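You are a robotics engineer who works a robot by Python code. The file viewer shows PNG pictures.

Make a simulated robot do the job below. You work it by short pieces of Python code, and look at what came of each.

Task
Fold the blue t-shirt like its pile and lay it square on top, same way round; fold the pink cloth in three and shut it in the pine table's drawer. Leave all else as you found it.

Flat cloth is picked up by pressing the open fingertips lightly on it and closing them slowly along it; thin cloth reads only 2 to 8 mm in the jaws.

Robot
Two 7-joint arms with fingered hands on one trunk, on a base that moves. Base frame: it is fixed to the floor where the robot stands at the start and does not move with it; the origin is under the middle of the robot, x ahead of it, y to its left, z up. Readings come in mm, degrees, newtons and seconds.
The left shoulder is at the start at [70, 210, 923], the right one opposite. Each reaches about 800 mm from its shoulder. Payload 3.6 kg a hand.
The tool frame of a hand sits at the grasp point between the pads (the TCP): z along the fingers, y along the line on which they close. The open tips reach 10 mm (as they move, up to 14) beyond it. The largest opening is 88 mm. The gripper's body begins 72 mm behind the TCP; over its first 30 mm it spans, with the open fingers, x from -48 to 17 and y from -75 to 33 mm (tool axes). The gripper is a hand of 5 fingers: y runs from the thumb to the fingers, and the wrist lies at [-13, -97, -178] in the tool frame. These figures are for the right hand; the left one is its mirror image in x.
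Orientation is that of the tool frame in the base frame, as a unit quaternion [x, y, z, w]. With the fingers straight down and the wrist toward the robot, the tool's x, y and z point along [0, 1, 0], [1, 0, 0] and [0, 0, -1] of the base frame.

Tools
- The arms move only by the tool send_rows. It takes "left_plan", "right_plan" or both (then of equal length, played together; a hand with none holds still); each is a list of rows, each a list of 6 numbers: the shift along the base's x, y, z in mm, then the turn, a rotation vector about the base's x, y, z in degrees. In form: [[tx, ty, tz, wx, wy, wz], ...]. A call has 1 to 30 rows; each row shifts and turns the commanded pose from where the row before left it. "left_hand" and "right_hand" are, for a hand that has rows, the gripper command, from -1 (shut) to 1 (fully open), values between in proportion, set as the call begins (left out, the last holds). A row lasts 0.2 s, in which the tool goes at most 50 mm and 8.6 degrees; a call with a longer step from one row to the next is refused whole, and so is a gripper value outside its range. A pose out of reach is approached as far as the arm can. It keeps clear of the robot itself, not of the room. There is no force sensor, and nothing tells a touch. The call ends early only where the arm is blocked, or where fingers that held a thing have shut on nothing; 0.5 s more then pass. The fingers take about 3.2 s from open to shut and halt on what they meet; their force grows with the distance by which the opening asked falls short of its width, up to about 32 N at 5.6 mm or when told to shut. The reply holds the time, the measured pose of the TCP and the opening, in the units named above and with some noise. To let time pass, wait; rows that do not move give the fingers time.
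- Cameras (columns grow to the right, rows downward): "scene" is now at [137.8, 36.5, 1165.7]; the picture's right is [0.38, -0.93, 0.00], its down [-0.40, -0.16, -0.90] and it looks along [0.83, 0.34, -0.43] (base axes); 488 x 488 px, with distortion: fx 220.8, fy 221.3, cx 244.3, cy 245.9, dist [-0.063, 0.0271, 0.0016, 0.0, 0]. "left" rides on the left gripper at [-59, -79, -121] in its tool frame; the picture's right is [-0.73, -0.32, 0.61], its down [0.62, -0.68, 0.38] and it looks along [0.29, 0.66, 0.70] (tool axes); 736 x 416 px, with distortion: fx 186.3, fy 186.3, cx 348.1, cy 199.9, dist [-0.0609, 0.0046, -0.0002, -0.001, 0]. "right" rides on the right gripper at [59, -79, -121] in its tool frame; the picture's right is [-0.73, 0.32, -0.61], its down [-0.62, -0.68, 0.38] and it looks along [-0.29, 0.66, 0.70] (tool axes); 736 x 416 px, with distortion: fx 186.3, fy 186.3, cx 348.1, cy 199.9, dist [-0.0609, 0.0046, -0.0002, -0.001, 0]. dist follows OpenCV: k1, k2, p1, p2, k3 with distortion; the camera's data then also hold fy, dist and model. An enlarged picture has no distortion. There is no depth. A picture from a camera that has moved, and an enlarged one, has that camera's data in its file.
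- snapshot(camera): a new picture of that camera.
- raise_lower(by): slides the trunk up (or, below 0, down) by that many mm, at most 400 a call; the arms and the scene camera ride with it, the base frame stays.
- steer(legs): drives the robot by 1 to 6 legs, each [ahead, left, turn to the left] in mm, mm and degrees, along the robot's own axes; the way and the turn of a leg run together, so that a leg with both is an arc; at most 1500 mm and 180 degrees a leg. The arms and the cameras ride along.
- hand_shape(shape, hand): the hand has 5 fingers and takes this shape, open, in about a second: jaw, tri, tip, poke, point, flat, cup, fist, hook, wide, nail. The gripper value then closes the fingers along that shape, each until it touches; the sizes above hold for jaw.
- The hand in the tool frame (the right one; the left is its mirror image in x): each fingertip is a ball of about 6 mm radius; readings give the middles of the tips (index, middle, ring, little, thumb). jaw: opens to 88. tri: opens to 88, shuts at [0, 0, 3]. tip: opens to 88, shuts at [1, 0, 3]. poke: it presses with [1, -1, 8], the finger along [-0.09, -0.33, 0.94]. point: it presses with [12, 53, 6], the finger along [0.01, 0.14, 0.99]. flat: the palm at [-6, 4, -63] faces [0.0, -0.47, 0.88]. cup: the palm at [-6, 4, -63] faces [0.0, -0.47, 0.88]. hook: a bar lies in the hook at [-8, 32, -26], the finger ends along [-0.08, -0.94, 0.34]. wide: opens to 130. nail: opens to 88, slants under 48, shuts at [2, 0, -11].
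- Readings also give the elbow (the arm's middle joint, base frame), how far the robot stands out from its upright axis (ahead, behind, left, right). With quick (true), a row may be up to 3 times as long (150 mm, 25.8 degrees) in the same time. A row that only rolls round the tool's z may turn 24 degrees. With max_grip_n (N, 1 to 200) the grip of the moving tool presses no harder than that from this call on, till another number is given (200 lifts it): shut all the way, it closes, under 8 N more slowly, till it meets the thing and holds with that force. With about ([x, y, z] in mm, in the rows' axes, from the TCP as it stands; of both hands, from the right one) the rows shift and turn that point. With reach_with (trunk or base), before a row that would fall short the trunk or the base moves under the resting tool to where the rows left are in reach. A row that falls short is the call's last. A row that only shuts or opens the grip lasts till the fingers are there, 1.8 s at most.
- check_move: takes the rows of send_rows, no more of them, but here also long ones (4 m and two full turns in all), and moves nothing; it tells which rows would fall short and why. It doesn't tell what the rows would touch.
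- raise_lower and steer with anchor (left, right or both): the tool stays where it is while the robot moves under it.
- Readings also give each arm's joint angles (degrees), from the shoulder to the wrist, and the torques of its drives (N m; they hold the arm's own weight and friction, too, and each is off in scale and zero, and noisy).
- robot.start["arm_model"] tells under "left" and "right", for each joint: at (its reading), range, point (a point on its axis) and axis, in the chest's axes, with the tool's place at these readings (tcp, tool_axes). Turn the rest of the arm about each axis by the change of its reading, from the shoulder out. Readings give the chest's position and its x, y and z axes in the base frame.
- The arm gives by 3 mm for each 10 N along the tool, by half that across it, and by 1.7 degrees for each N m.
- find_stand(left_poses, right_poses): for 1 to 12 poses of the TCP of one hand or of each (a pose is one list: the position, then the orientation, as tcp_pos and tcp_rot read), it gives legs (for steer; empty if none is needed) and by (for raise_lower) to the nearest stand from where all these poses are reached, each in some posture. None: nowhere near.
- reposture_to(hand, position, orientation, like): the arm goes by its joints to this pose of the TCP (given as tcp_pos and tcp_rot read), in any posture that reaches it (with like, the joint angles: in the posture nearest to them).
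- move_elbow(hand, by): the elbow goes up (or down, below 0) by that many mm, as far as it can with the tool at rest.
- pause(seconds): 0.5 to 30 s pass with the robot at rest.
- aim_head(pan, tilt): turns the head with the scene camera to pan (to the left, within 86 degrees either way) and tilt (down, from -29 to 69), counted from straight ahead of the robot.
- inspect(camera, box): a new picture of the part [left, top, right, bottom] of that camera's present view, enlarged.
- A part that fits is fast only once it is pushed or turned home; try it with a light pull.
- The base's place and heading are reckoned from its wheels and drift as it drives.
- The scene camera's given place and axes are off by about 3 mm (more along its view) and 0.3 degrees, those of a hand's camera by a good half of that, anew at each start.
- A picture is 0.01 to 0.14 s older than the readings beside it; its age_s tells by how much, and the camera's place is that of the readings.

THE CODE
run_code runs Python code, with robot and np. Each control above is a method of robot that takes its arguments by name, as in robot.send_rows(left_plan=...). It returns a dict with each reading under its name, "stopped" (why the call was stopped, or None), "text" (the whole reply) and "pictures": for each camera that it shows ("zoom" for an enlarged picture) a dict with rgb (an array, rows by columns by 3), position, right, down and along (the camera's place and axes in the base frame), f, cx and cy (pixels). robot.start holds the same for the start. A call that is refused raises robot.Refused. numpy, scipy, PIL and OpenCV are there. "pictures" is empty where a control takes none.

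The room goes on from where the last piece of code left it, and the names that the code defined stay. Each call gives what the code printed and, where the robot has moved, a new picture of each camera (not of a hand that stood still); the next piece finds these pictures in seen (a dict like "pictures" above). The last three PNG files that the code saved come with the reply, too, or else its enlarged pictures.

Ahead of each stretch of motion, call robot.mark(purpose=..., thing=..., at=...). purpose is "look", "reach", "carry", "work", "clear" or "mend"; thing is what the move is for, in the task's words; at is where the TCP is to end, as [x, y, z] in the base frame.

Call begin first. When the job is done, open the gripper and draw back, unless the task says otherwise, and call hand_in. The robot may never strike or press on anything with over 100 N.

Request:
begin()

```text
The code runs in /workdir/runs/start0.
time: 0.0
left_tcp_pos: [397.3, 438.3, 843.6]
left_tcp_rot: [0.708, 0.706, -0.001, -0.001]
left_width: 87.7
left_shape: jaw
left_fingertips: [[-4.8, 48.6, 2.0], [8.5, 49.8, 3.1], [23.7, 49.5, 0.2], [36.1, 48.0, -16.1], [-0.4, -49.7, 1.4]]
left_joint angles: [-61.8, 77.9, 86.2, 121.0, 85.1, -78.4, 19.2]
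left_joint torques: [2.84, 5.52, 5.52, -0.43, -0.09, 0.5, 0.02]
left_elbow: [39.0, 516.0, 904.0]
right_tcp_pos: [567.2, 37.5, 844.0]
right_tcp_rot: [0.707, 0.707, 0.0, 0.0]
right_width: 87.7
right_shape: jaw
right_fingertips: [[4.5, 49.0, 2.4], [-9.7, 48.8, 3.0], [-23.0, 49.3, 0.1], [-35.4, 48.1, -16.5], [0.3, -50.4, 0.1]]
right_joint angles: [119.2, 10.2, -109.6, 87.5, -97.3, 68.8, -100.0]
right_joint torques: [13.08, 1.62, 5.7, -1.66, -0.43, -0.17, 0.05]
right_elbow: [342.0, -238.0, 1064.0]
trunk travel left (down, up): [-459.0, 481.0]
robot x, y, heading: [0.5, -0.9, -0.1]
stands out: [630.0, 270.0, 580.0, 300.0]
chest position: [2.1, 1.6, 922.7]
chest axes: [[1.0, 0.0, -0.0022], [0.0, 1.0, -0.0017], [0.0022, 0.0017, 1.0]]
head pan, tilt: [22.1, 25.6]
at 0 s; pictures: scene, right, left
```

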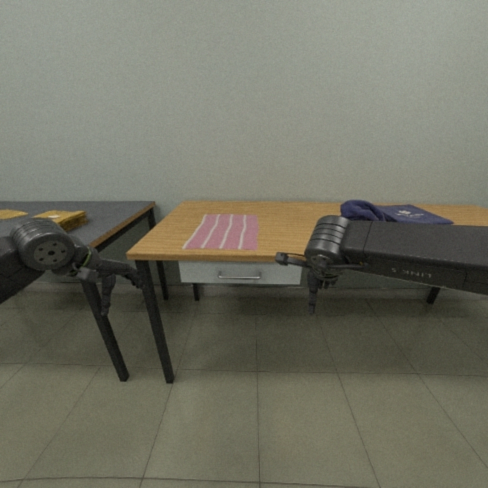

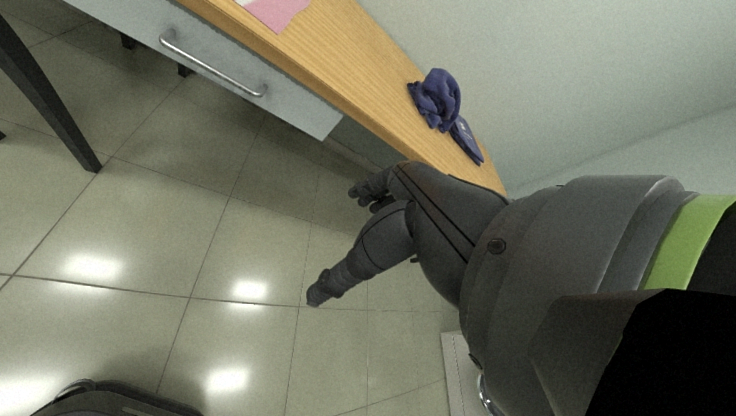

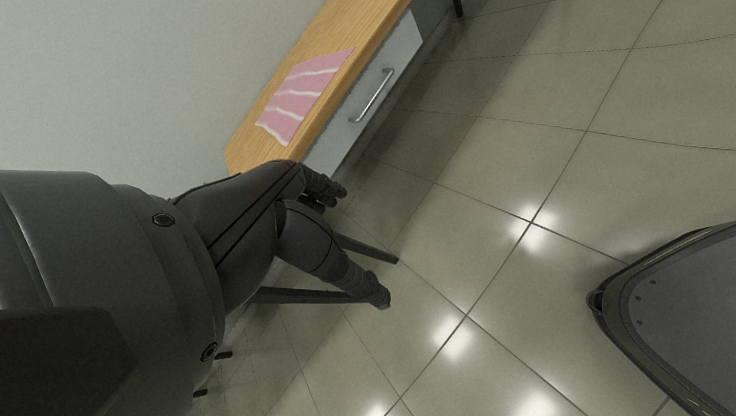

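```python
import json, time
s=robot.start
for k,v in s.items():
    if k not in('pictures','text'): print(k, v)
for c,p in s['pictures'].items():
    print(c,{k:v for k,v in p.items() if k!='rgb'})
r=robot.inspect(camera='scene', box=[320,170,488,260])
r=robot.inspect(camera='scene', box=[120,180,320,300])
r=robot.inspect(camera='scene', box=[0,170,160,290])
print([m for m in dir(robot) if not m.startswith('_')])
```

```text
stopped None
time 0.0
left_tcp_pos [397.3, 438.3, 843.6]
left_tcp_rot [0.708, 0.706, -0.001, -0.001]
left_width 87.7
left_shape jaw
left_fingertips [[-4.8, 48.6, 2.0], [8.5, 49.8, 3.1], [23.7, 49.5, 0.2], [36.1, 48.0, -16.1], [-0.4, -49.7, 1.4]]
left_joint angles [-61.8, 77.9, 86.2, 121.0, 85.1, -78.4, 19.2]
left_joint torques [2.84, 5.52, 5.52, -0.43, -0.09, 0.5, 0.02]
left_elbow [39.0, 516.0, 904.0]
right_tcp_pos [567.2, 37.5, 844.0]
right_tcp_rot [0.707, 0.707, 0.0, 0.0]
right_width 87.7
right_shape jaw
right_fingertips [[4.5, 49.0, 2.4], [-9.7, 48.8, 3.0], [-23.0, 49.3, 0.1], [-35.4, 48.1, -16.5], [0.3, -50.4, 0.1]]
right_joint angles [119.2, 10.2, -109.6, 87.5, -97.3, 68.8, -100.0]
right_joint torques [13.08, 1.62, 5.7, -1.66, -0.43, -0.17, 0.05]
right_elbow [342.0, -238.0, 1064.0]
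trunk travel left (down, up) [-459.0, 481.0]
robot x, y, heading [0.5, -0.9, -0.1]
stands out [630.0, 270.0, 580.0, 300.0]
chest position [2.1, 1.6, 922.7]
chest axes [[1.0, 0.0, -0.0022], [0.0, 1.0, -0.0017], [0.0022, 0.0017, 1.0]]
head pan, tilt [22.1, 25.6]
arm_model {'left': {'at': [-61.76, 77.93, 86.16, 120.97, 85.11, -78.36, 19.17], 'range': [[-66.0, 170.0], [-23.0, 147.0], [-147.0, 147.0], [2.0, 144.0], [-164.0, 164.0], [-81.0, 81.0], [-172.0, 172.0]], 'point': [[68.0, 140.8, 0.5], [68.0, 208.7, 0.7], [51.0, 298.7, -8.3], [37.4, 514.8, -17.5], [126.1, 512.1, 23.1], [296.1, 447.7, 101.8], [329.3, 447.8, 58.0]], 'axis': [[0.0, -1.0, -0.0017], [0.4751, 0.0015, -0.8799], [0.1841, -0.978, 0.0977], [0.4163, -0.0125, -0.9091], [-0.8582, 0.3249, -0.3975], [-0.2637, -0.9433, -0.2016], [-0.6045, -0.0012, 0.7966]], 'slides': [False, False, False, False, False, False, False], 'tcp': [393.5, 435.5, -75.7], 'tool_axes': [[0.0023, 1.0, 0.0033], [1.0, -0.0023, 0.0033], [0.0033, 0.0032, -1.0]]}, 'right': {'at': [119.24, 10.23, -109.61, 87.48, -97.29, 68.8, -100.02], 'range': [[-66.0, 170.0], [-23.0, 147.0], [-147.0, 147.0], [2.0, 144.0], [-164.0, 164.0], [-81.0, 81.0], [-172.0, 172.0]], 'point': [[68.0, -143.9, 0.1], [68.0, -211.8, -0.1], [146.9, -228.3, 44.3], [340.1, -239.6, 141.8], [397.0, -160.3, 138.7], [465.9, 21.6, 101.5], [499.1, 21.7, 57.7]], 'axis': [[0.0, -1.0, -0.0017], [0.4904, 0.0015, -0.8715], [0.8576, -0.1783, 0.4823], [-0.4101, 0.3288, 0.8507], [0.3477, 0.9187, -0.1874], [-0.7843, 0.1754, -0.5951], [0.6048, 0.0022, -0.7964]], 'slides': [False, False, False, False, False, False, False], 'tcp': [563.4, 34.7, -75.9], 'tool_axes': [[-0.0001, 1.0, 0.0027], [1.0, 0.0001, 0.0037], [0.0037, 0.0027, -1.0]]}}
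scene {'position': array([ 137.8,   36.5, 1165.7]), 'right': array([ 3.757e-01, -9.267e-01,  7.000e-04]), 'down': array([-0.4023, -0.1638, -0.9007]), 'along': array([ 0.8349,  0.3381, -0.4343]), 'f': 220.8, 'cx': 244.3, 'cy': 245.9, 'fy': 221.3, 'dist': array([-0.063 ,  0.0271,  0.0016,  0.    ,  0.    ]), 'model': 'radial', 'age_s': 0.024}
right {'position': array([487.8,  97. , 964.7]), 'right': array([ 0.3232, -0.7259,  0.6073]), 'down': array([-0.6799, -0.6244, -0.3844]), 'along': array([ 0.6583, -0.2886, -0.6953]), 'f': 186.3, 'cx': 348.1, 'cy': 199.9, 'fy': 186.3, 'dist': array([-0.0609,  0.0046, -0.0002, -0.001 ,  0.    ]), 'model': 'radial', 'age_s': 0.034}
left {'position': array([318.2, 380. , 964.1]), 'right': array([-0.3228, -0.7249, -0.6085]), 'down': array([-0.6803,  0.6246, -0.3833]), 'along': array([ 0.6579,  0.2903, -0.6949]), 'f': 186.3, 'cx': 348.1, 'cy': 199.9, 'fy': 186.3, 'dist': array([-0.0609,  0.0046, -0.0002, -0.001 ,  0.    ]), 'model': 'radial', 'age_s': 0.036}
['Refused', 'start']
at 0 s; pictures: 002_zoom.png, 003_zoom.png, 004_zoom.png
```

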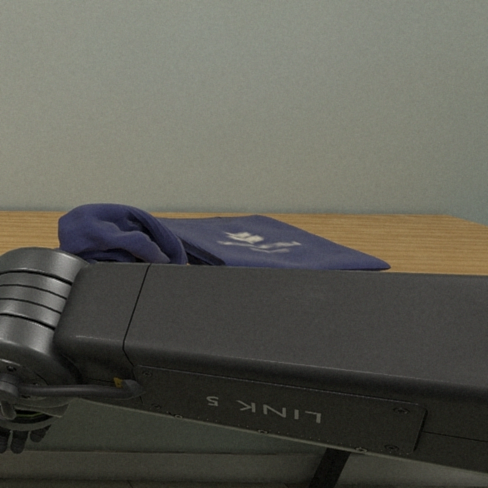

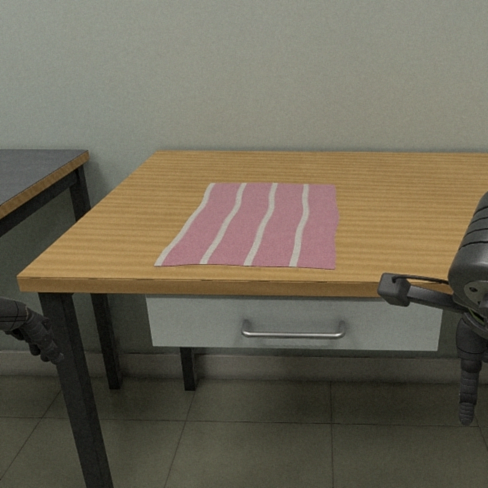

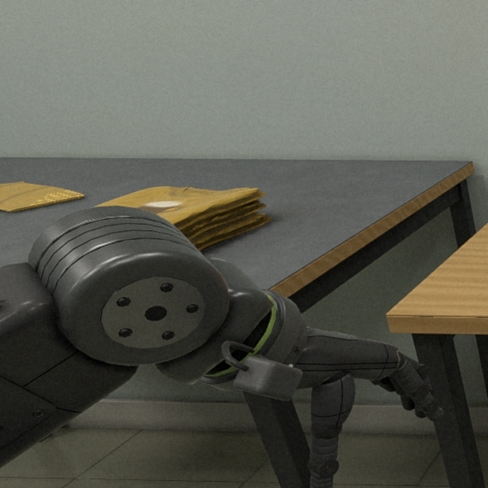

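```python
import cv2
from PIL import Image
from scipy.spatial.transform import Rotation as Rot
def ray(p,u,v):
    K=np.array([[p['f'],0,p['cx']],[0,p.get('fy',p['f']),p['cy']],[0,0,1.]])
    d=np.array(p.get('dist',np.zeros(5)),float) if p.get('dist') is not None else np.zeros(5)
    x,y=cv2.undistortPointsIter(np.array([[[u,v]]],float),K,d,None,None,(3,100,1e-9))[0,0]
    w=np.array(p['right'])*x+np.array(p['down'])*y+np.array(p['along'])
    return np.array(p['position'],float),w/np.linalg.norm(w)
def onz(p,u,v,z):
    o,w=ray(p,u,v); return o+w*(z-o[2])/w[2]
def proj(p,P):
    P=np.atleast_2d(np.array(P,float))-np.array(p['position'])
    Q=np.stack([P@np.array(p['right']),P@np.array(p['down']),P@np.array(p['along'])],1)
    K=np.array([[p['f'],0,p['cx']],[0,p.get('fy',p['f']),p['cy']],[0,0,1.]])
    d=np.array(p.get('dist',np.zeros(5)),float) if p.get('dist') is not None else np.zeros(5)
    x=Q[:,0]/Q[:,2]; y=Q[:,1]/Q[:,2]; r2=x*x+y*y
    rad=1+d[0]*r2+d[1]*r2**2+d[4]*r2**3
    xd=x*rad+2*d[2]*x*y+d[3]*(r2+2*x*x); yd=y*rad+d[2]*(r2+2*y*y)+2*d[3]*x*y
    uv=np.stack([K[0,0]*xd+K[0,2],K[1,1]*yd+K[1,2]],1)
    uv[Q[:,2]<=0]=-1e4
    return uv
def tri(*obs):
    A=np.zeros((3,3));b=np.zeros(3);rs=[]
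    for p,u,v in obs:
        o,w=ray(p,u,v);M=np.eye(3)-np.outer(w,w);A+=M;b+=M@o;rs.append((o,M))
    X=np.linalg.solve(A,b)
    return X,[round(float(np.linalg.norm(M@(X-o))),1) for o,M in rs]
np.set_printoptions(precision=1,suppress=True,linewidth=160)
P0=robot.start['pictures']
print(tri((P0['scene'],219,277),(P0['right'],163,40),(P0['left'],354,121)))
print(tri((P0['scene'],260,278),(P0['right'],260,95),(P0['left'],390,71)))
print(tri((P0['scene'],257,250),(P0['right'],279,34),(P0['left'],354,48)))
print(tri((P0['scene'],183,249),(P0['left'],287,147)))
robot.mark(purpose='look',thing='blue t-shirt and its pile',at=[567,37,1194])
r=robot.raise_lower(by=350)
r=robot.aim_head(pan=5,tilt=40)
print(r['text'])
```

```text
(array([728.9, 377.3, 716.9]), [3.0, 3.7, 6.1])
(array([781.4, 236.8, 715.7]), [2.8, 2.0, 4.5])
(array([831.4, 267.8, 798.7]), [1.8, 1.0, 2.3])
(array([746.3, 536.1, 791.7]), [1.5, 1.5])
time: 6.0
left_tcp_pos: [397.7, 438.6, 1193.0]
left_tcp_rot: [0.708, 0.706, -0.002, -0.001]
left_width: 87.7
left_shape: jaw
left_fingertips: [[-4.8, 48.6, 2.0], [8.5, 49.8, 3.1], [23.7, 49.5, 0.2], [36.1, 48.0, -16.1], [-0.4, -49.7, 1.4]]
left_joint angles: [-61.1, 77.8, 85.4, 121.1, 85.0, -78.4, 19.2]
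left_joint torques: [2.72, 5.14, 5.63, 0.16, -0.11, 0.56, 0.01]
left_elbow: [39.0, 516.0, 1254.0]
right_tcp_pos: [567.9, 37.7, 1193.6]
right_tcp_rot: [0.707, 0.707, -0.001, 0.0]
right_width: 87.7
right_shape: jaw
right_fingertips: [[4.5, 49.0, 2.4], [-9.7, 48.8, 3.0], [-23.0, 49.3, 0.1], [-35.4, 48.1, -16.5], [0.3, -50.4, 0.1]]
right_joint angles: [119.2, 10.3, -109.7, 87.6, -97.3, 68.8, -100.0]
right_joint torques: [14.03, 1.66, 5.75, -1.4, -0.48, -0.13, 0.12]
right_elbow: [343.0, -238.0, 1414.0]
trunk travel left (down, up): [-809.0, 131.0]
robot x, y, heading: [0.5, -0.9, -0.1]
stands out: [630.0, 270.0, 580.0, 300.0]
chest position: [2.9, 2.2, 1273.3]
chest axes: [[1.0, 0.0, -0.0022], [0.0, 1.0, -0.0017], [0.0022, 0.0017, 1.0]]
head pan, tilt: [5.1, 39.9]
at 6 s; pictures: scene, right, left
```

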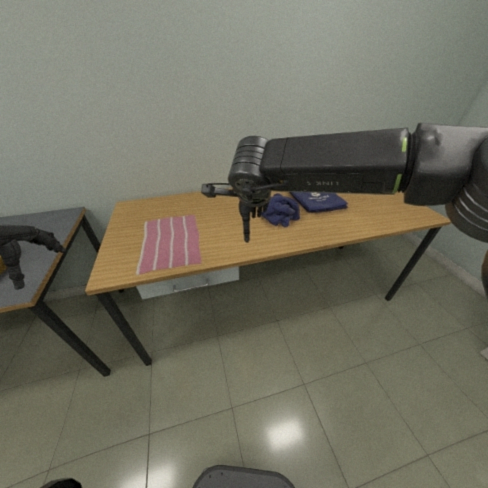

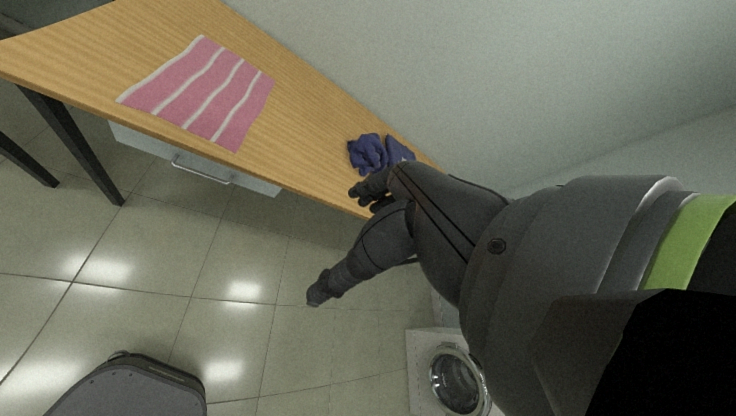

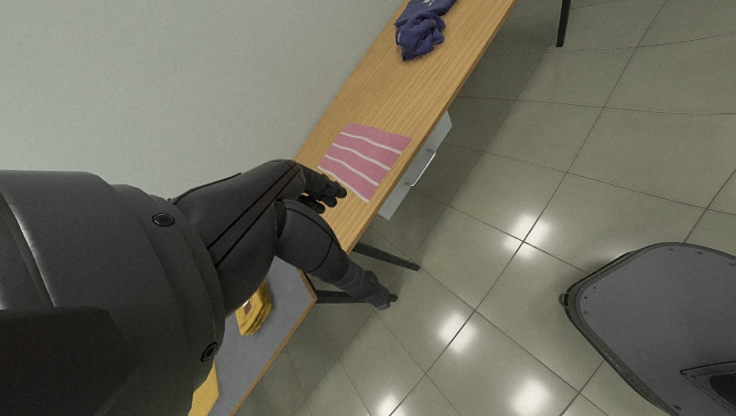

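```python
P1=dict(seen)
r=robot.inspect(camera='scene', box=[250,165,360,245]); Z1=r['pictures']['zoom']
r=robot.inspect(camera='scene', box=[110,190,250,310]); Z2=r['pictures']['zoom']
r=robot.inspect(camera='left', box=[370,0,490,70]); Z3=r['pictures']['zoom']
print({k:v for k,v in Z1.items() if k!='rgb'})
print(tri((P1['scene'],201,263),(P1['right'],235,152),(P1['left'],411,139),(P0['scene'],257,250),(P0['right'],279,34),(P0['left'],354,48)))
print(tri((P1['scene'],136,275),(P1['right'],116,101),(P1['left'],367,203),(P0['scene'],183,249),(P0['left'],287,147)))
for nm,uv in dict(fl=(86,291),fr=(452,221),bl=(117,202),shirt=(281,212),pile1=(306,211),pile2=(347,206),c1=(144,222),c2=(194,214)).items(): print(nm,onz(P1['scene'],*uv,795))
```

```text
{'position': array([ 138.1,   10. , 1494.2]), 'right': array([ 0.1, -1. ,  0. ]), 'down': array([-0.6, -0.1, -0.8]), 'along': array([ 0.8,  0.1, -0.6]), 'f': 955.5, 'cx': -24.6, 'cy': 425.1, 'age_s': 0.038}
(array([827.9, 268.2, 799.3]), [3.2, 3.6, 2.7, 2.5, 1.2, 3.0])
(array([730.9, 529.5, 798. ]), [1.7, 3.1, 3.5, 5.0, 2.0])
fl [628.5 695.4 795. ]
fr [ 1310.2 -1129.3   795. ]
bl [1341.   961.1  795. ]
shirt [1303.5 -110.8  795. ]
pile1 [1330.6 -264.3  795. ]
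pile2 [1421.1 -537.3  795. ]
c1 [1127.2  673.3  795. ]
c2 [1234.2  407.5  795. ]
at 6 s; pictures: 008_zoom.png, 009_zoom.png, 010_zoom.png
```

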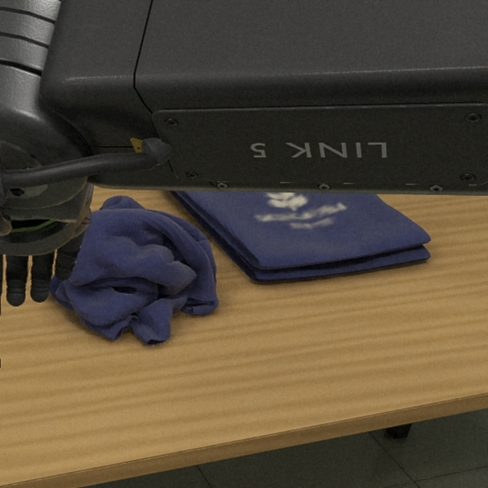

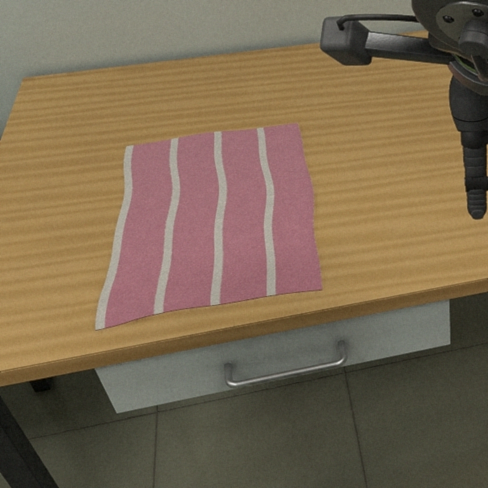

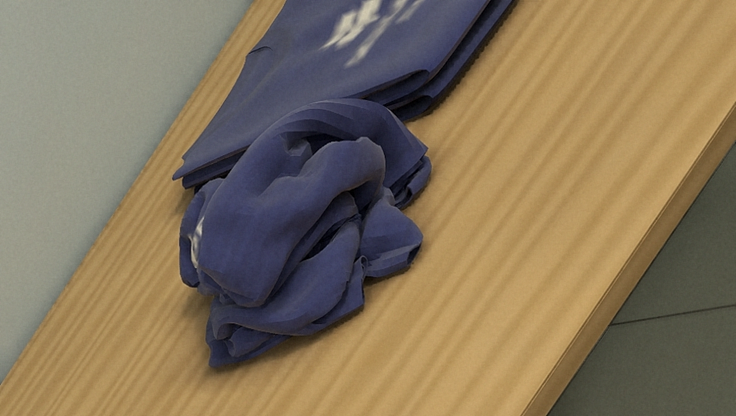

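```python
def ortho(p,z,O,eu,ev,ur,vr,s=1.0):
    us=np.arange(ur[0],ur[1],s); vs=np.arange(vr[1],vr[0],-s)
    U,V=np.meshgrid(us,vs)
    P=np.stack([O[0]+U*eu[0]+V*ev[0],O[1]+U*eu[1]+V*ev[1],np.full(U.shape,float(z))],-1).reshape(-1,3)
    uv=proj(p,P).astype(np.float32).reshape(U.shape+(2,))
    return cv2.remap(np.ascontiguousarray(p['rgb']),uv[...,0],uv[...,1],cv2.INTER_CUBIC)
def grid(im,ur,vr,s,step=100):
    im=im.copy(); ov=im.copy()
    for u in range(int(np.ceil(ur[0]/step))*step,int(ur[1]),step):
        x=int(round((u-ur[0])/s)); cv2.line(ov,(x,0),(x,im.shape[0]),(255,255,255),1)
    for v in range(int(np.ceil(vr[0]/step))*step,int(vr[1]),step):
        y=int(round((vr[1]-v)/s)); cv2.line(ov,(0,y),(im.shape[1],y),(255,255,255),1)
    im=cv2.addWeighted(im,0.75,ov,0.25,0)
    for u in range(int(np.ceil(ur[0]/step))*step,int(ur[1]),step):
        x=int(round((u-ur[0])/s)); cv2.putText(im,str(u),(x+2,12),0,0.4,(0,255,0),1)
    for v in range(int(np.ceil(vr[0]/step))*step,int(vr[1]),step):
        y=int(round((vr[1]-v)/s)); cv2.putText(im,str(v),(2,y-2),0,0.4,(0,255,0),1)
    return im
def save(im,n): Image.fromarray(im).save(n)
th=np.radians(20.5); O=np.array([628.5,695.4]); ev=np.array([np.cos(th),np.sin(th)]); eu=np.array([np.sin(th),-np.cos(th)])
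ur=(-100,2100);vr=(-100,900)
save(grid(ortho(P1['scene'],797,O,eu,ev,ur,vr,1.6),ur,vr,1.6),'o1.png')
# base front
print(tri((P1['left'],563,299),(P0['left'],590,301)))
print(tri((P1['right'],116,353),(P0['right'],82,382)))
r=robot.inspect(camera='left', box=[536,180,736,416]); save(r['pictures']['zoom']['rgb'],'b.png')
r=robot.inspect(camera='left', box=[170,250,330,416]); save(r['pictures']['zoom']['rgb'],'c.png')
```

```text
(array([187.9, 167.9,   0.5]), [1.2, 1.2])
(array([168.3, 203.7, -33. ]), [5.1, 5.1])
at 6 s; pictures: o1.png, b.png, c.png
```

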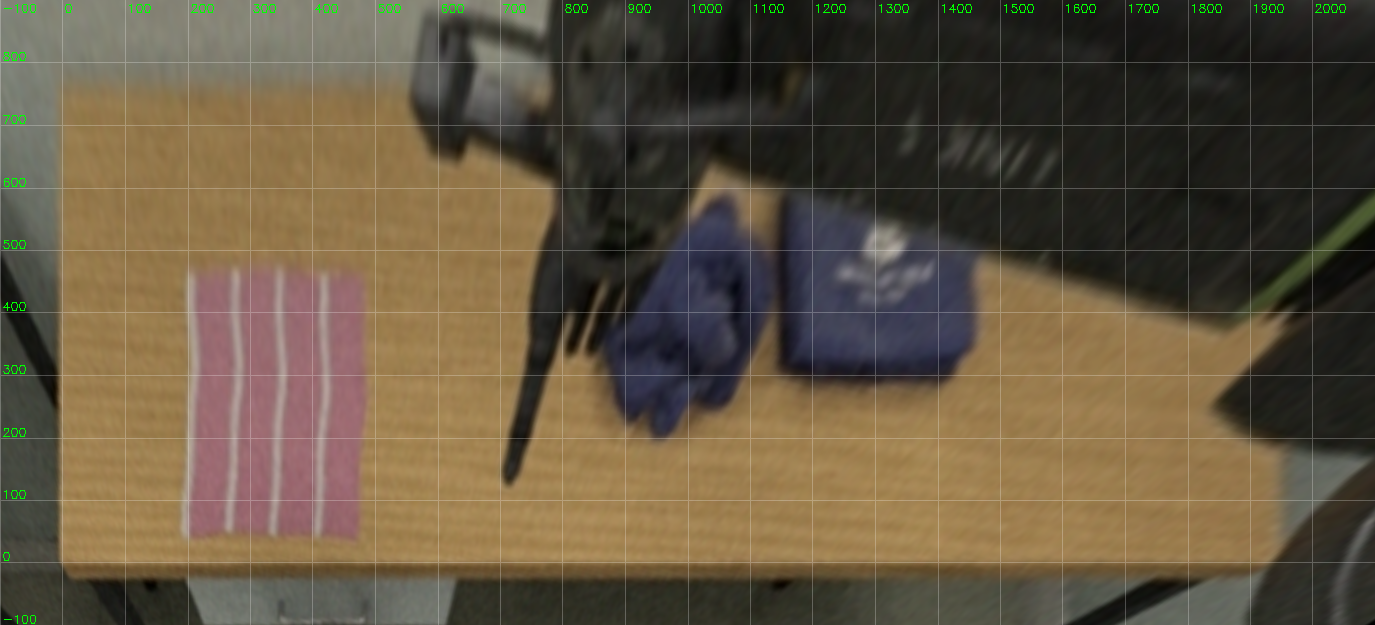

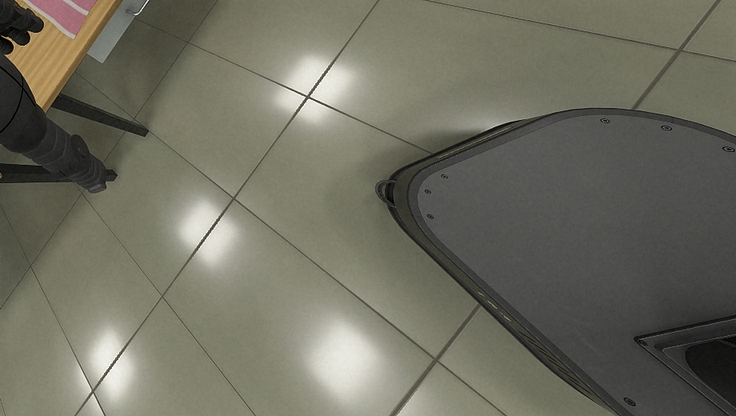

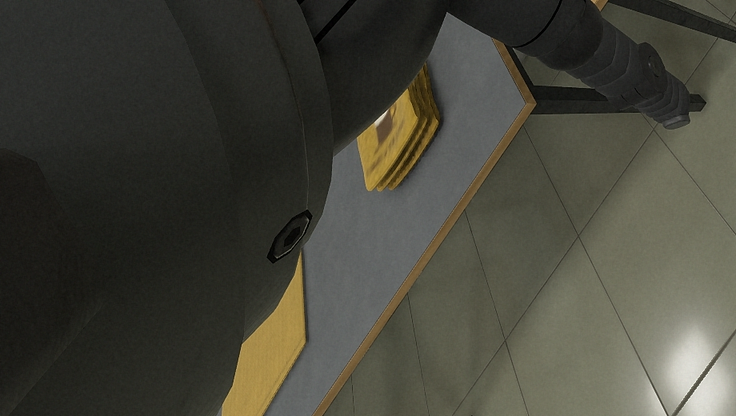

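```python
AM=robot.start['arm_model']
def fk(side,q,full=False):
    m=AM[side]; R=np.eye(3); t=np.zeros(3); pts=[]; axs=[]
    for i in range(7):
        p=R@np.array(m['point'][i])+t; a=R@np.array(m['axis'][i]); a/=np.linalg.norm(a)
        pts.append(p); axs.append(a)
        Ri=Rot.from_rotvec(a*np.radians(q[i]-m['at'][i])).as_matrix()
        R=Ri@R; t=Ri@(t-p)+p
    T=R@np.array(m['tcp'])+t; Rt=R@np.array(m['tool_axes']).T
    return (T,Rt,np.array(pts),np.array(axs)) if full else (T,Rt)
from scipy.optimize import least_squares
def ik(side,pos,R,q0,w=0.02,margin=3):
    rg=np.array(AM[side]['range']); lo=rg[:,0]+margin; hi=rg[:,1]-margin
    q0=np.clip(q0,lo+.1,hi-.1)
    def f(q):
        T,Rt=fk(side,q)
        return np.r_[T-pos,Rot.from_matrix(Rt@R.T).as_rotvec()*300,w*(q-q0)]
    s=least_squares(f,q0,bounds=(lo,hi),max_nfev=60)
    return s.x,np.linalg.norm(s.fun[:3]),np.degrees(np.linalg.norm(s.fun[3:6])/300)
print(fk('right',[119.2, 10.3, -109.7, 87.6, -97.3, 68.8, -100.0]))
r=robot.check_move(right_plan=[[-170,-476,0,0,0,0]])
print(r['text'])
r=robot.check_move(right_plan=[[-100,-400,0,0,0,0]])
print(r)
Rd=np.array([[0,1,0],[1,0,0],[0,0,-1.]]).T
for q0 in ([119,10,-110,87,-97,69,-100],[-61,78,-86,121,-85,78,-19],[60,70,-86,100,-85,70,-60],[0,70,-86,100,-85,70,-30]):
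    q,e,a=ik('right',np.array([430,-400,-76.]),Rd,np.array(q0,float)); print(q,e,a,fk('right',q,True)[2][3])
```

```text
(array([563.2,  34. , -76.9]), array([[ 0.,  1.,  0.],
       [ 1., -0.,  0.],
       [ 0.,  0., -1.]]))
every row is in reach
right fingertips at the last pose, as now bent (base frame): [[445.0, -434.0, 1193.0], [446.0, -448.0, 1192.0], [446.0, -462.0, 1195.0], [444.0, -475.0, 1211.0], [346.0, -439.0, 1194.0]]
{'stopped': None, 'text': 'every row is in reach\nright fingertips at the last pose, as now bent (base frame): [[515.0, -358.0, 1193.0], [516.0, -372.0, 1192.0], [516.0, -386.0, 1195.0], [514.0, -399.0, 1211.0], [416.0, -363.0, 1194.0]]', 'every row is in reach': '', 'right fingertips at the last pose, as now bent (base frame)': [[515.0, -358.0, 1193.0], [516.0, -372.0, 1192.0], [516.0, -386.0, 1195.0], [514.0, -399.0, 1211.0], [416.0, -363.0, 1194.0]], 'pictures': {}}
[ 124.1   93.3 -102.6  120.4  -97.9   76.7 -152. ] 0.010438837326977526 0.0013296587827617693 [  80.4 -519.7    0.2]
[ 15.3 122.3 -16.6 120.4 101.8 -41.5  26.6] 0.023991640522610255 0.004887644188746716 [  52.9 -475.6  158.5]
[  81.9   93.6  -62.2  120.4  -96.6   74.1 -151.7] 0.007296749116602953 0.0015470757342731696 [  75.9 -519.6   12. ]
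[  48.4   96.5  -31.3  120.4  -94.5   69.9 -151.3] 0.009607373244836896 0.0022258355777732487 [  69.5 -518.3   31.3]
at 6 s; pictures: scene
```

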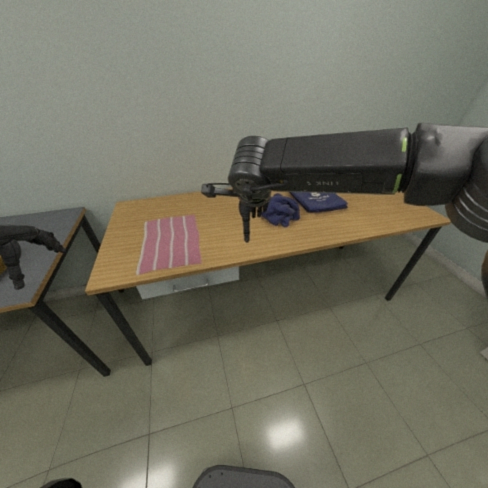

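```python
ST={}
def upd(r):
    global ST
    for k,v in r.items():
        if k not in('pictures','text'): ST[k]=v
    if r.get('stopped'): print('STOPPED:',r['stopped'])
    return r
def W(u,v,z=797): return np.array([*(O+u*eu+v*ev),z])
def UV(P): 
    P=np.array(P,float); d=P[...,:2]-O
    return np.stack([d@eu,d@ev,P[...,2]],-1)
def leg_to(xy,hd):
    x,y,h=ST['robot x, y, heading']; d=np.array(xy[:2])-[x,y]; h=np.radians(h)
    d=np.array([[np.cos(h),np.sin(h)],[-np.sin(h),np.cos(h)]])@d
    t=np.radians(hd)-h
    if abs(t)>1e-3:
        V=np.array([[np.sin(t),-(1-np.cos(t))],[1-np.cos(t),np.sin(t)]])/t; d=np.linalg.solve(V,d)
    return [float(d[0]),float(d[1]),float(np.degrees(t))]
robot.mark(purpose='look',thing='blue t-shirt and its pile',at=[450,-400,1194])
upd(robot.send_rows(right_plan=[[-11.7,-43.8,0,0,0,0]]*10))
tgt=W(1080,-330); print(tgt,leg_to(tgt,20.5))
upd(robot.steer(legs=[leg_to(tgt,20.5)]))
r=upd(robot.aim_head(pan=0,tilt=52)); print(r['text'])
```

```text
[ 697.6 -431.8  797. ] [613.10019020286, -550.4745347985909, 20.6]
time: 15.4
left_tcp_pos: [921.0, 120.3, 1194.0]
left_tcp_rot: [0.572, 0.82, -0.001, 0.0]
left_width: 87.7
left_shape: jaw
left_fingertips: [[-4.8, 48.6, 2.0], [8.5, 49.8, 3.1], [23.7, 49.5, 0.2], [36.1, 48.0, -16.1], [-0.4, -49.7, 1.4]]
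left_joint angles: [-61.1, 78.0, 85.4, 120.7, 85.1, -78.5, 19.1]
left_joint torques: [2.83, 6.02, 5.62, -0.26, -0.08, 0.45, -0.01]
left_elbow: [559.0, 70.0, 1254.0]
right_tcp_pos: [1260.6, -649.1, 1194.9]
right_tcp_rot: [0.571, 0.821, -0.001, 0.0]
right_width: 87.7
right_shape: jaw
right_fingertips: [[4.5, 49.0, 2.4], [-9.7, 48.8, 3.0], [-23.0, 49.3, 0.1], [-35.4, 48.1, -16.5], [0.3, -50.4, 0.1]]
right_joint angles: [135.1, 91.0, -115.0, 117.2, -98.1, 75.1, -152.7]
right_joint torques: [5.22, -7.07, 6.51, 0.28, -0.22, -0.5, 0.09]
right_elbow: [967.0, -881.0, 1279.0]
trunk travel left (down, up): [-808.0, 132.0]
robot x, y, heading: [702.0, -426.2, 20.1]
stands out: [510.0, 270.0, 580.0, 580.0]
chest position: [701.4, -427.3, 1272.5]
chest axes: [[0.9379, 0.347, -0.0013], [-0.347, 0.9379, -0.0001], [0.0012, 0.0005, 1.0]]
head pan, tilt: [0.0, 52.1]
at 15 s; pictures: scene, right, left
```

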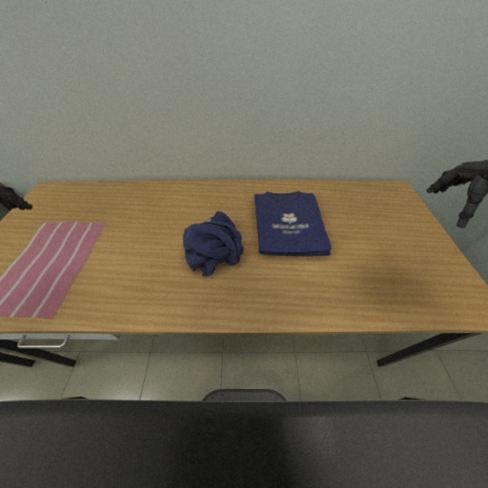

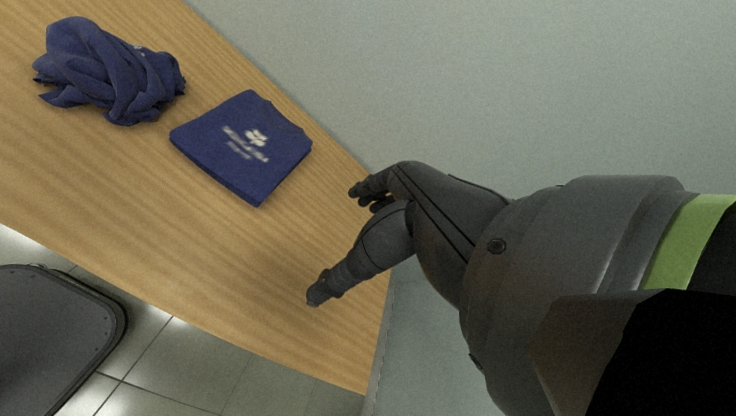

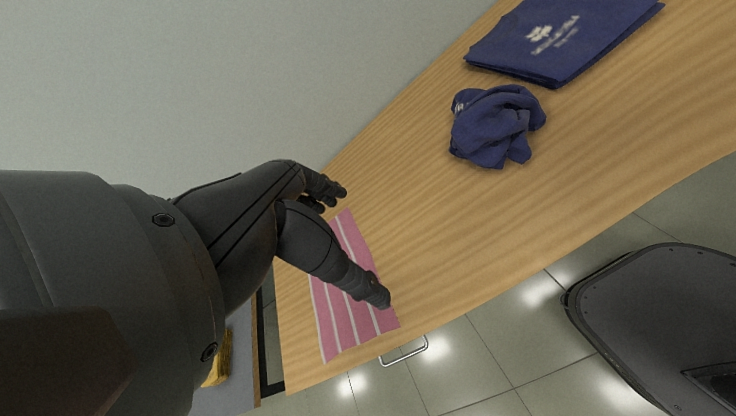

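```python
P2=dict(seen)
def zoom(cam,box,name=None):
    z=robot.inspect(camera=cam, box=[int(b) for b in box])['pictures']['zoom']
    if name: save(z['rgb'],name)
    return z
Zp=zoom('scene',[248,180,338,270]); Zr=zoom('right',[160,85,320,215]); Zl=zoom('left',[455,0,675,100])
save(cv2.resize(Zp['rgb'],None,fx=2,fy=2,interpolation=cv2.INTER_CUBIC),'a.png')
def br(im,g=0.6): return (255*(im/255.)**g).astype(np.uint8)
save(cv2.resize(br(Zr['rgb']),None,fx=2,fy=2,interpolation=cv2.INTER_CUBIC),'b.png')
save(cv2.resize(br(Zl['rgb']),None,fx=2,fy=2,interpolation=cv2.INTER_CUBIC),'c.png')
```

```text
at 15 s; pictures: a.png, b.png, c.png
```

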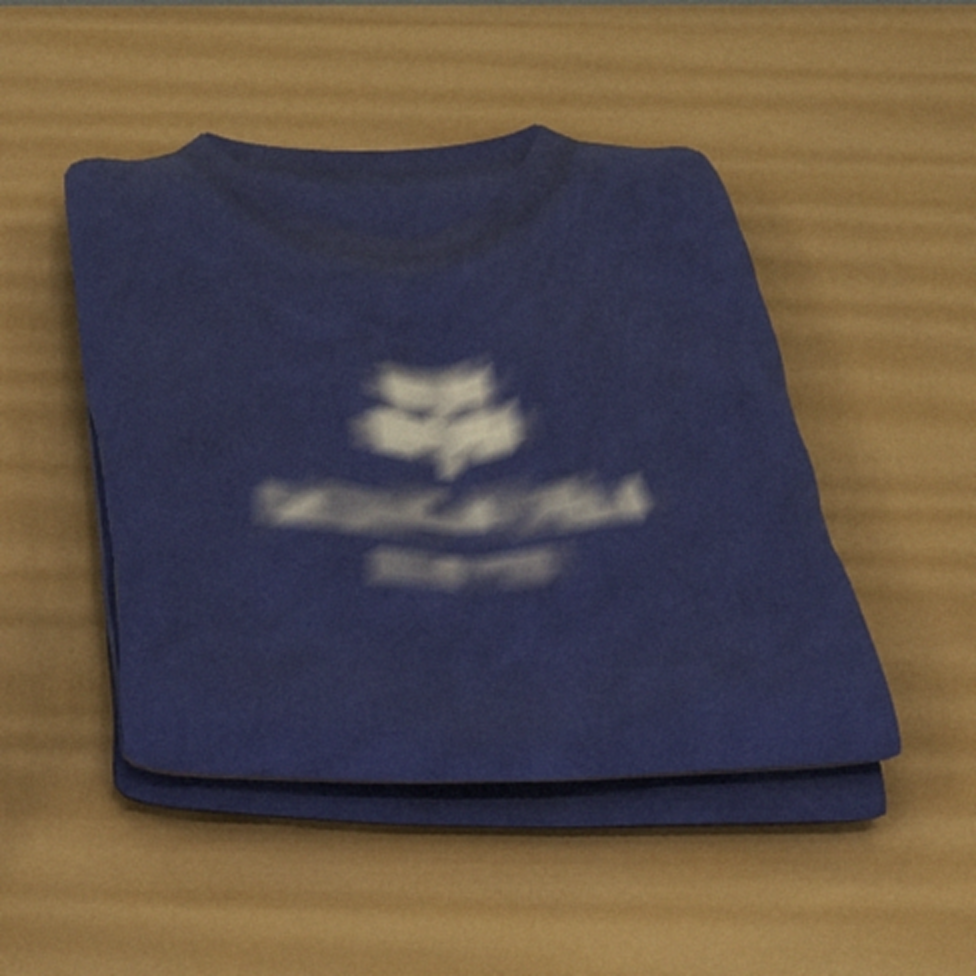

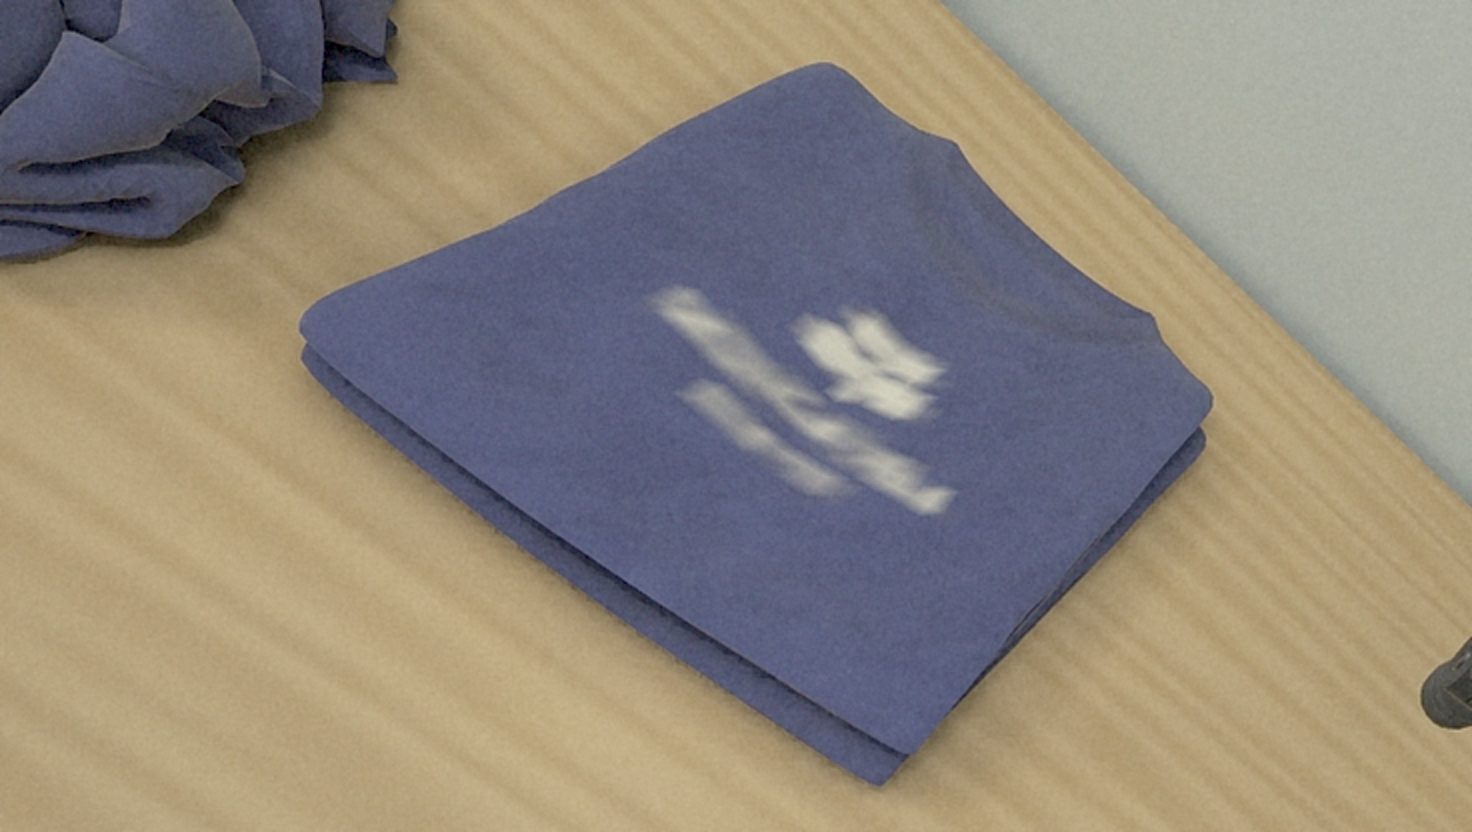

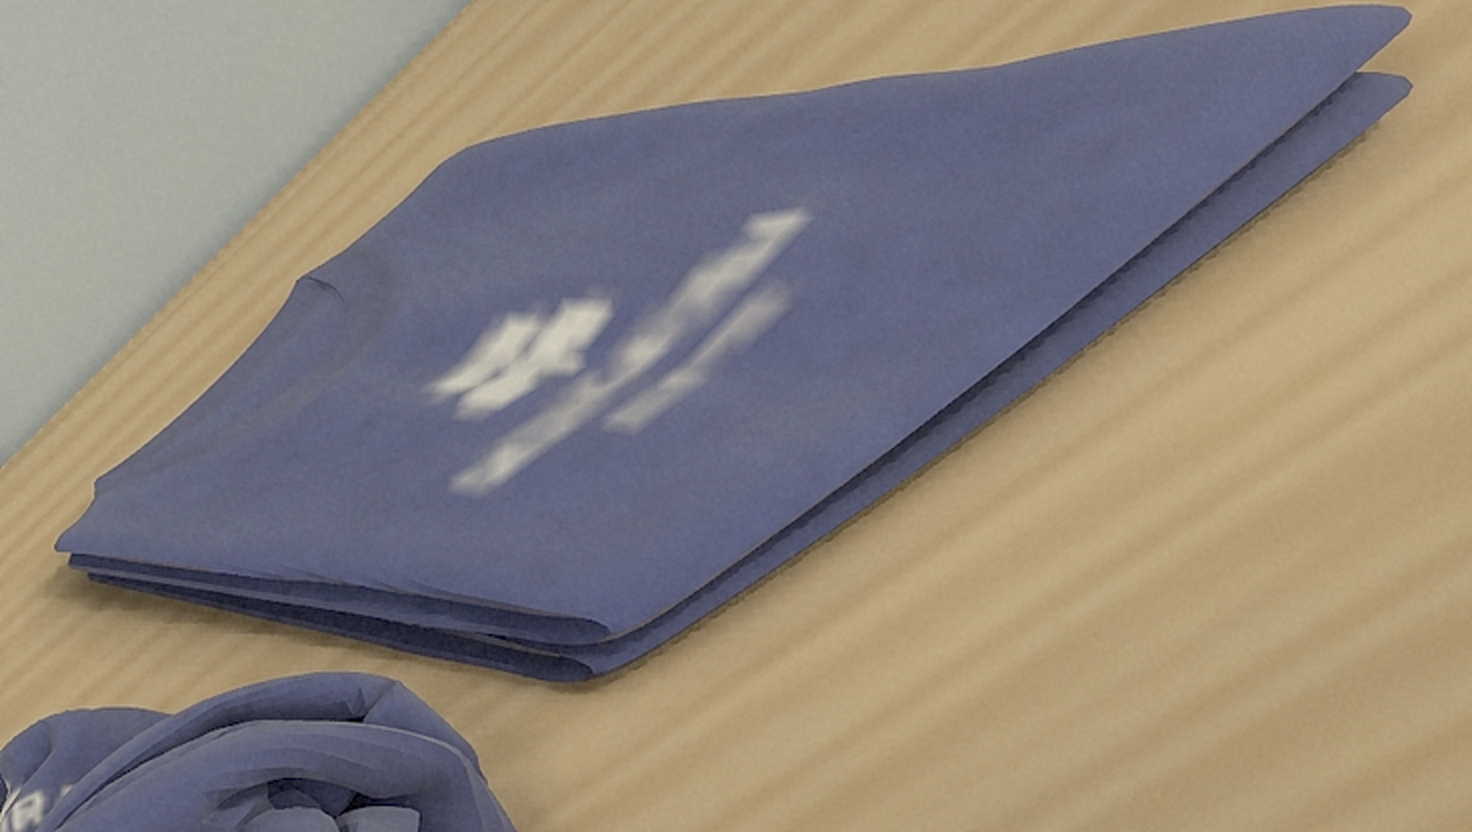

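```python
for nm,a,b,c in [('neckL',(207,134),(955,143),(96,480)),('neckR',(538,125),(1154,317),(302,278)),('FR top',(899,752),(910,752),(1408,18)),('FR bot',(884,814),(880,783),(1408,88)),('FL top',(128,760),(303,325),(610,635)),('logo',(650,500),(955,495),(808,214))]:
    X,e=tri((Zp,a[0]/2,a[1]/2),(Zr,b[0]/2,b[1]/2),(Zl,c[0]/2,c[1]/2)); print(nm,X,UV(X),e)
print('BL',UV(onz(Zp,68/2,165/2,825)),'BR',UV(onz(Zp,703/2,152/2,825)))
ur=(0,2000);vr=(-100,850)
Zs=zoom('scene',[175,200,257,282]); Zsr=zoom('right',[20,10,200,135]); Zsl=zoom('left',[425,75,575,175])
save(cv2.resize(br(Zs['rgb']),None,fx=2,fy=2,interpolation=cv2.INTER_CUBIC),'a.png')
save(np.vstack([cv2.resize(br(z['rgb']),None,fx=1.6,fy=1.6,interpolation=cv2.INTER_CUBIC) for z in (Zsr,Zsl)]),'b.png')
save(grid(ortho(P2['scene'],797,O,eu,ev,ur,vr,1.4),ur,vr,1.4),'o1.png')
```

```text
neckL [1637.6 -193.2  821.6] [1185.8  634.   821.6] [3.8, 1.8, 3.7]
neckR [1694.4 -329.   821.6] [1332.8  639.6  821.6] [2.9, 1.0, 2.9]
FR top [1388.6 -516.8  831.6] [1401.7  287.5  831.6] [2.3, 0.7, 2.9]
FR bot [1377.6 -519.4  811.4] [1400.2  276.2  811.4] [2.7, 0.4, 3.0]
FL top [1294.5 -268.9  829.6] [1136.4  286.1  829.6] [2.1, 1.1, 2.9]
logo [1473.3 -415.3  837.2] [1336.2  402.3  837.2] [3.6, 7.4, 3.8]
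BL [1126.9  605.2  825. ] BR [1400.7  612.9  825. ]
at 15 s; pictures: a.png, b.png, o1.png
```

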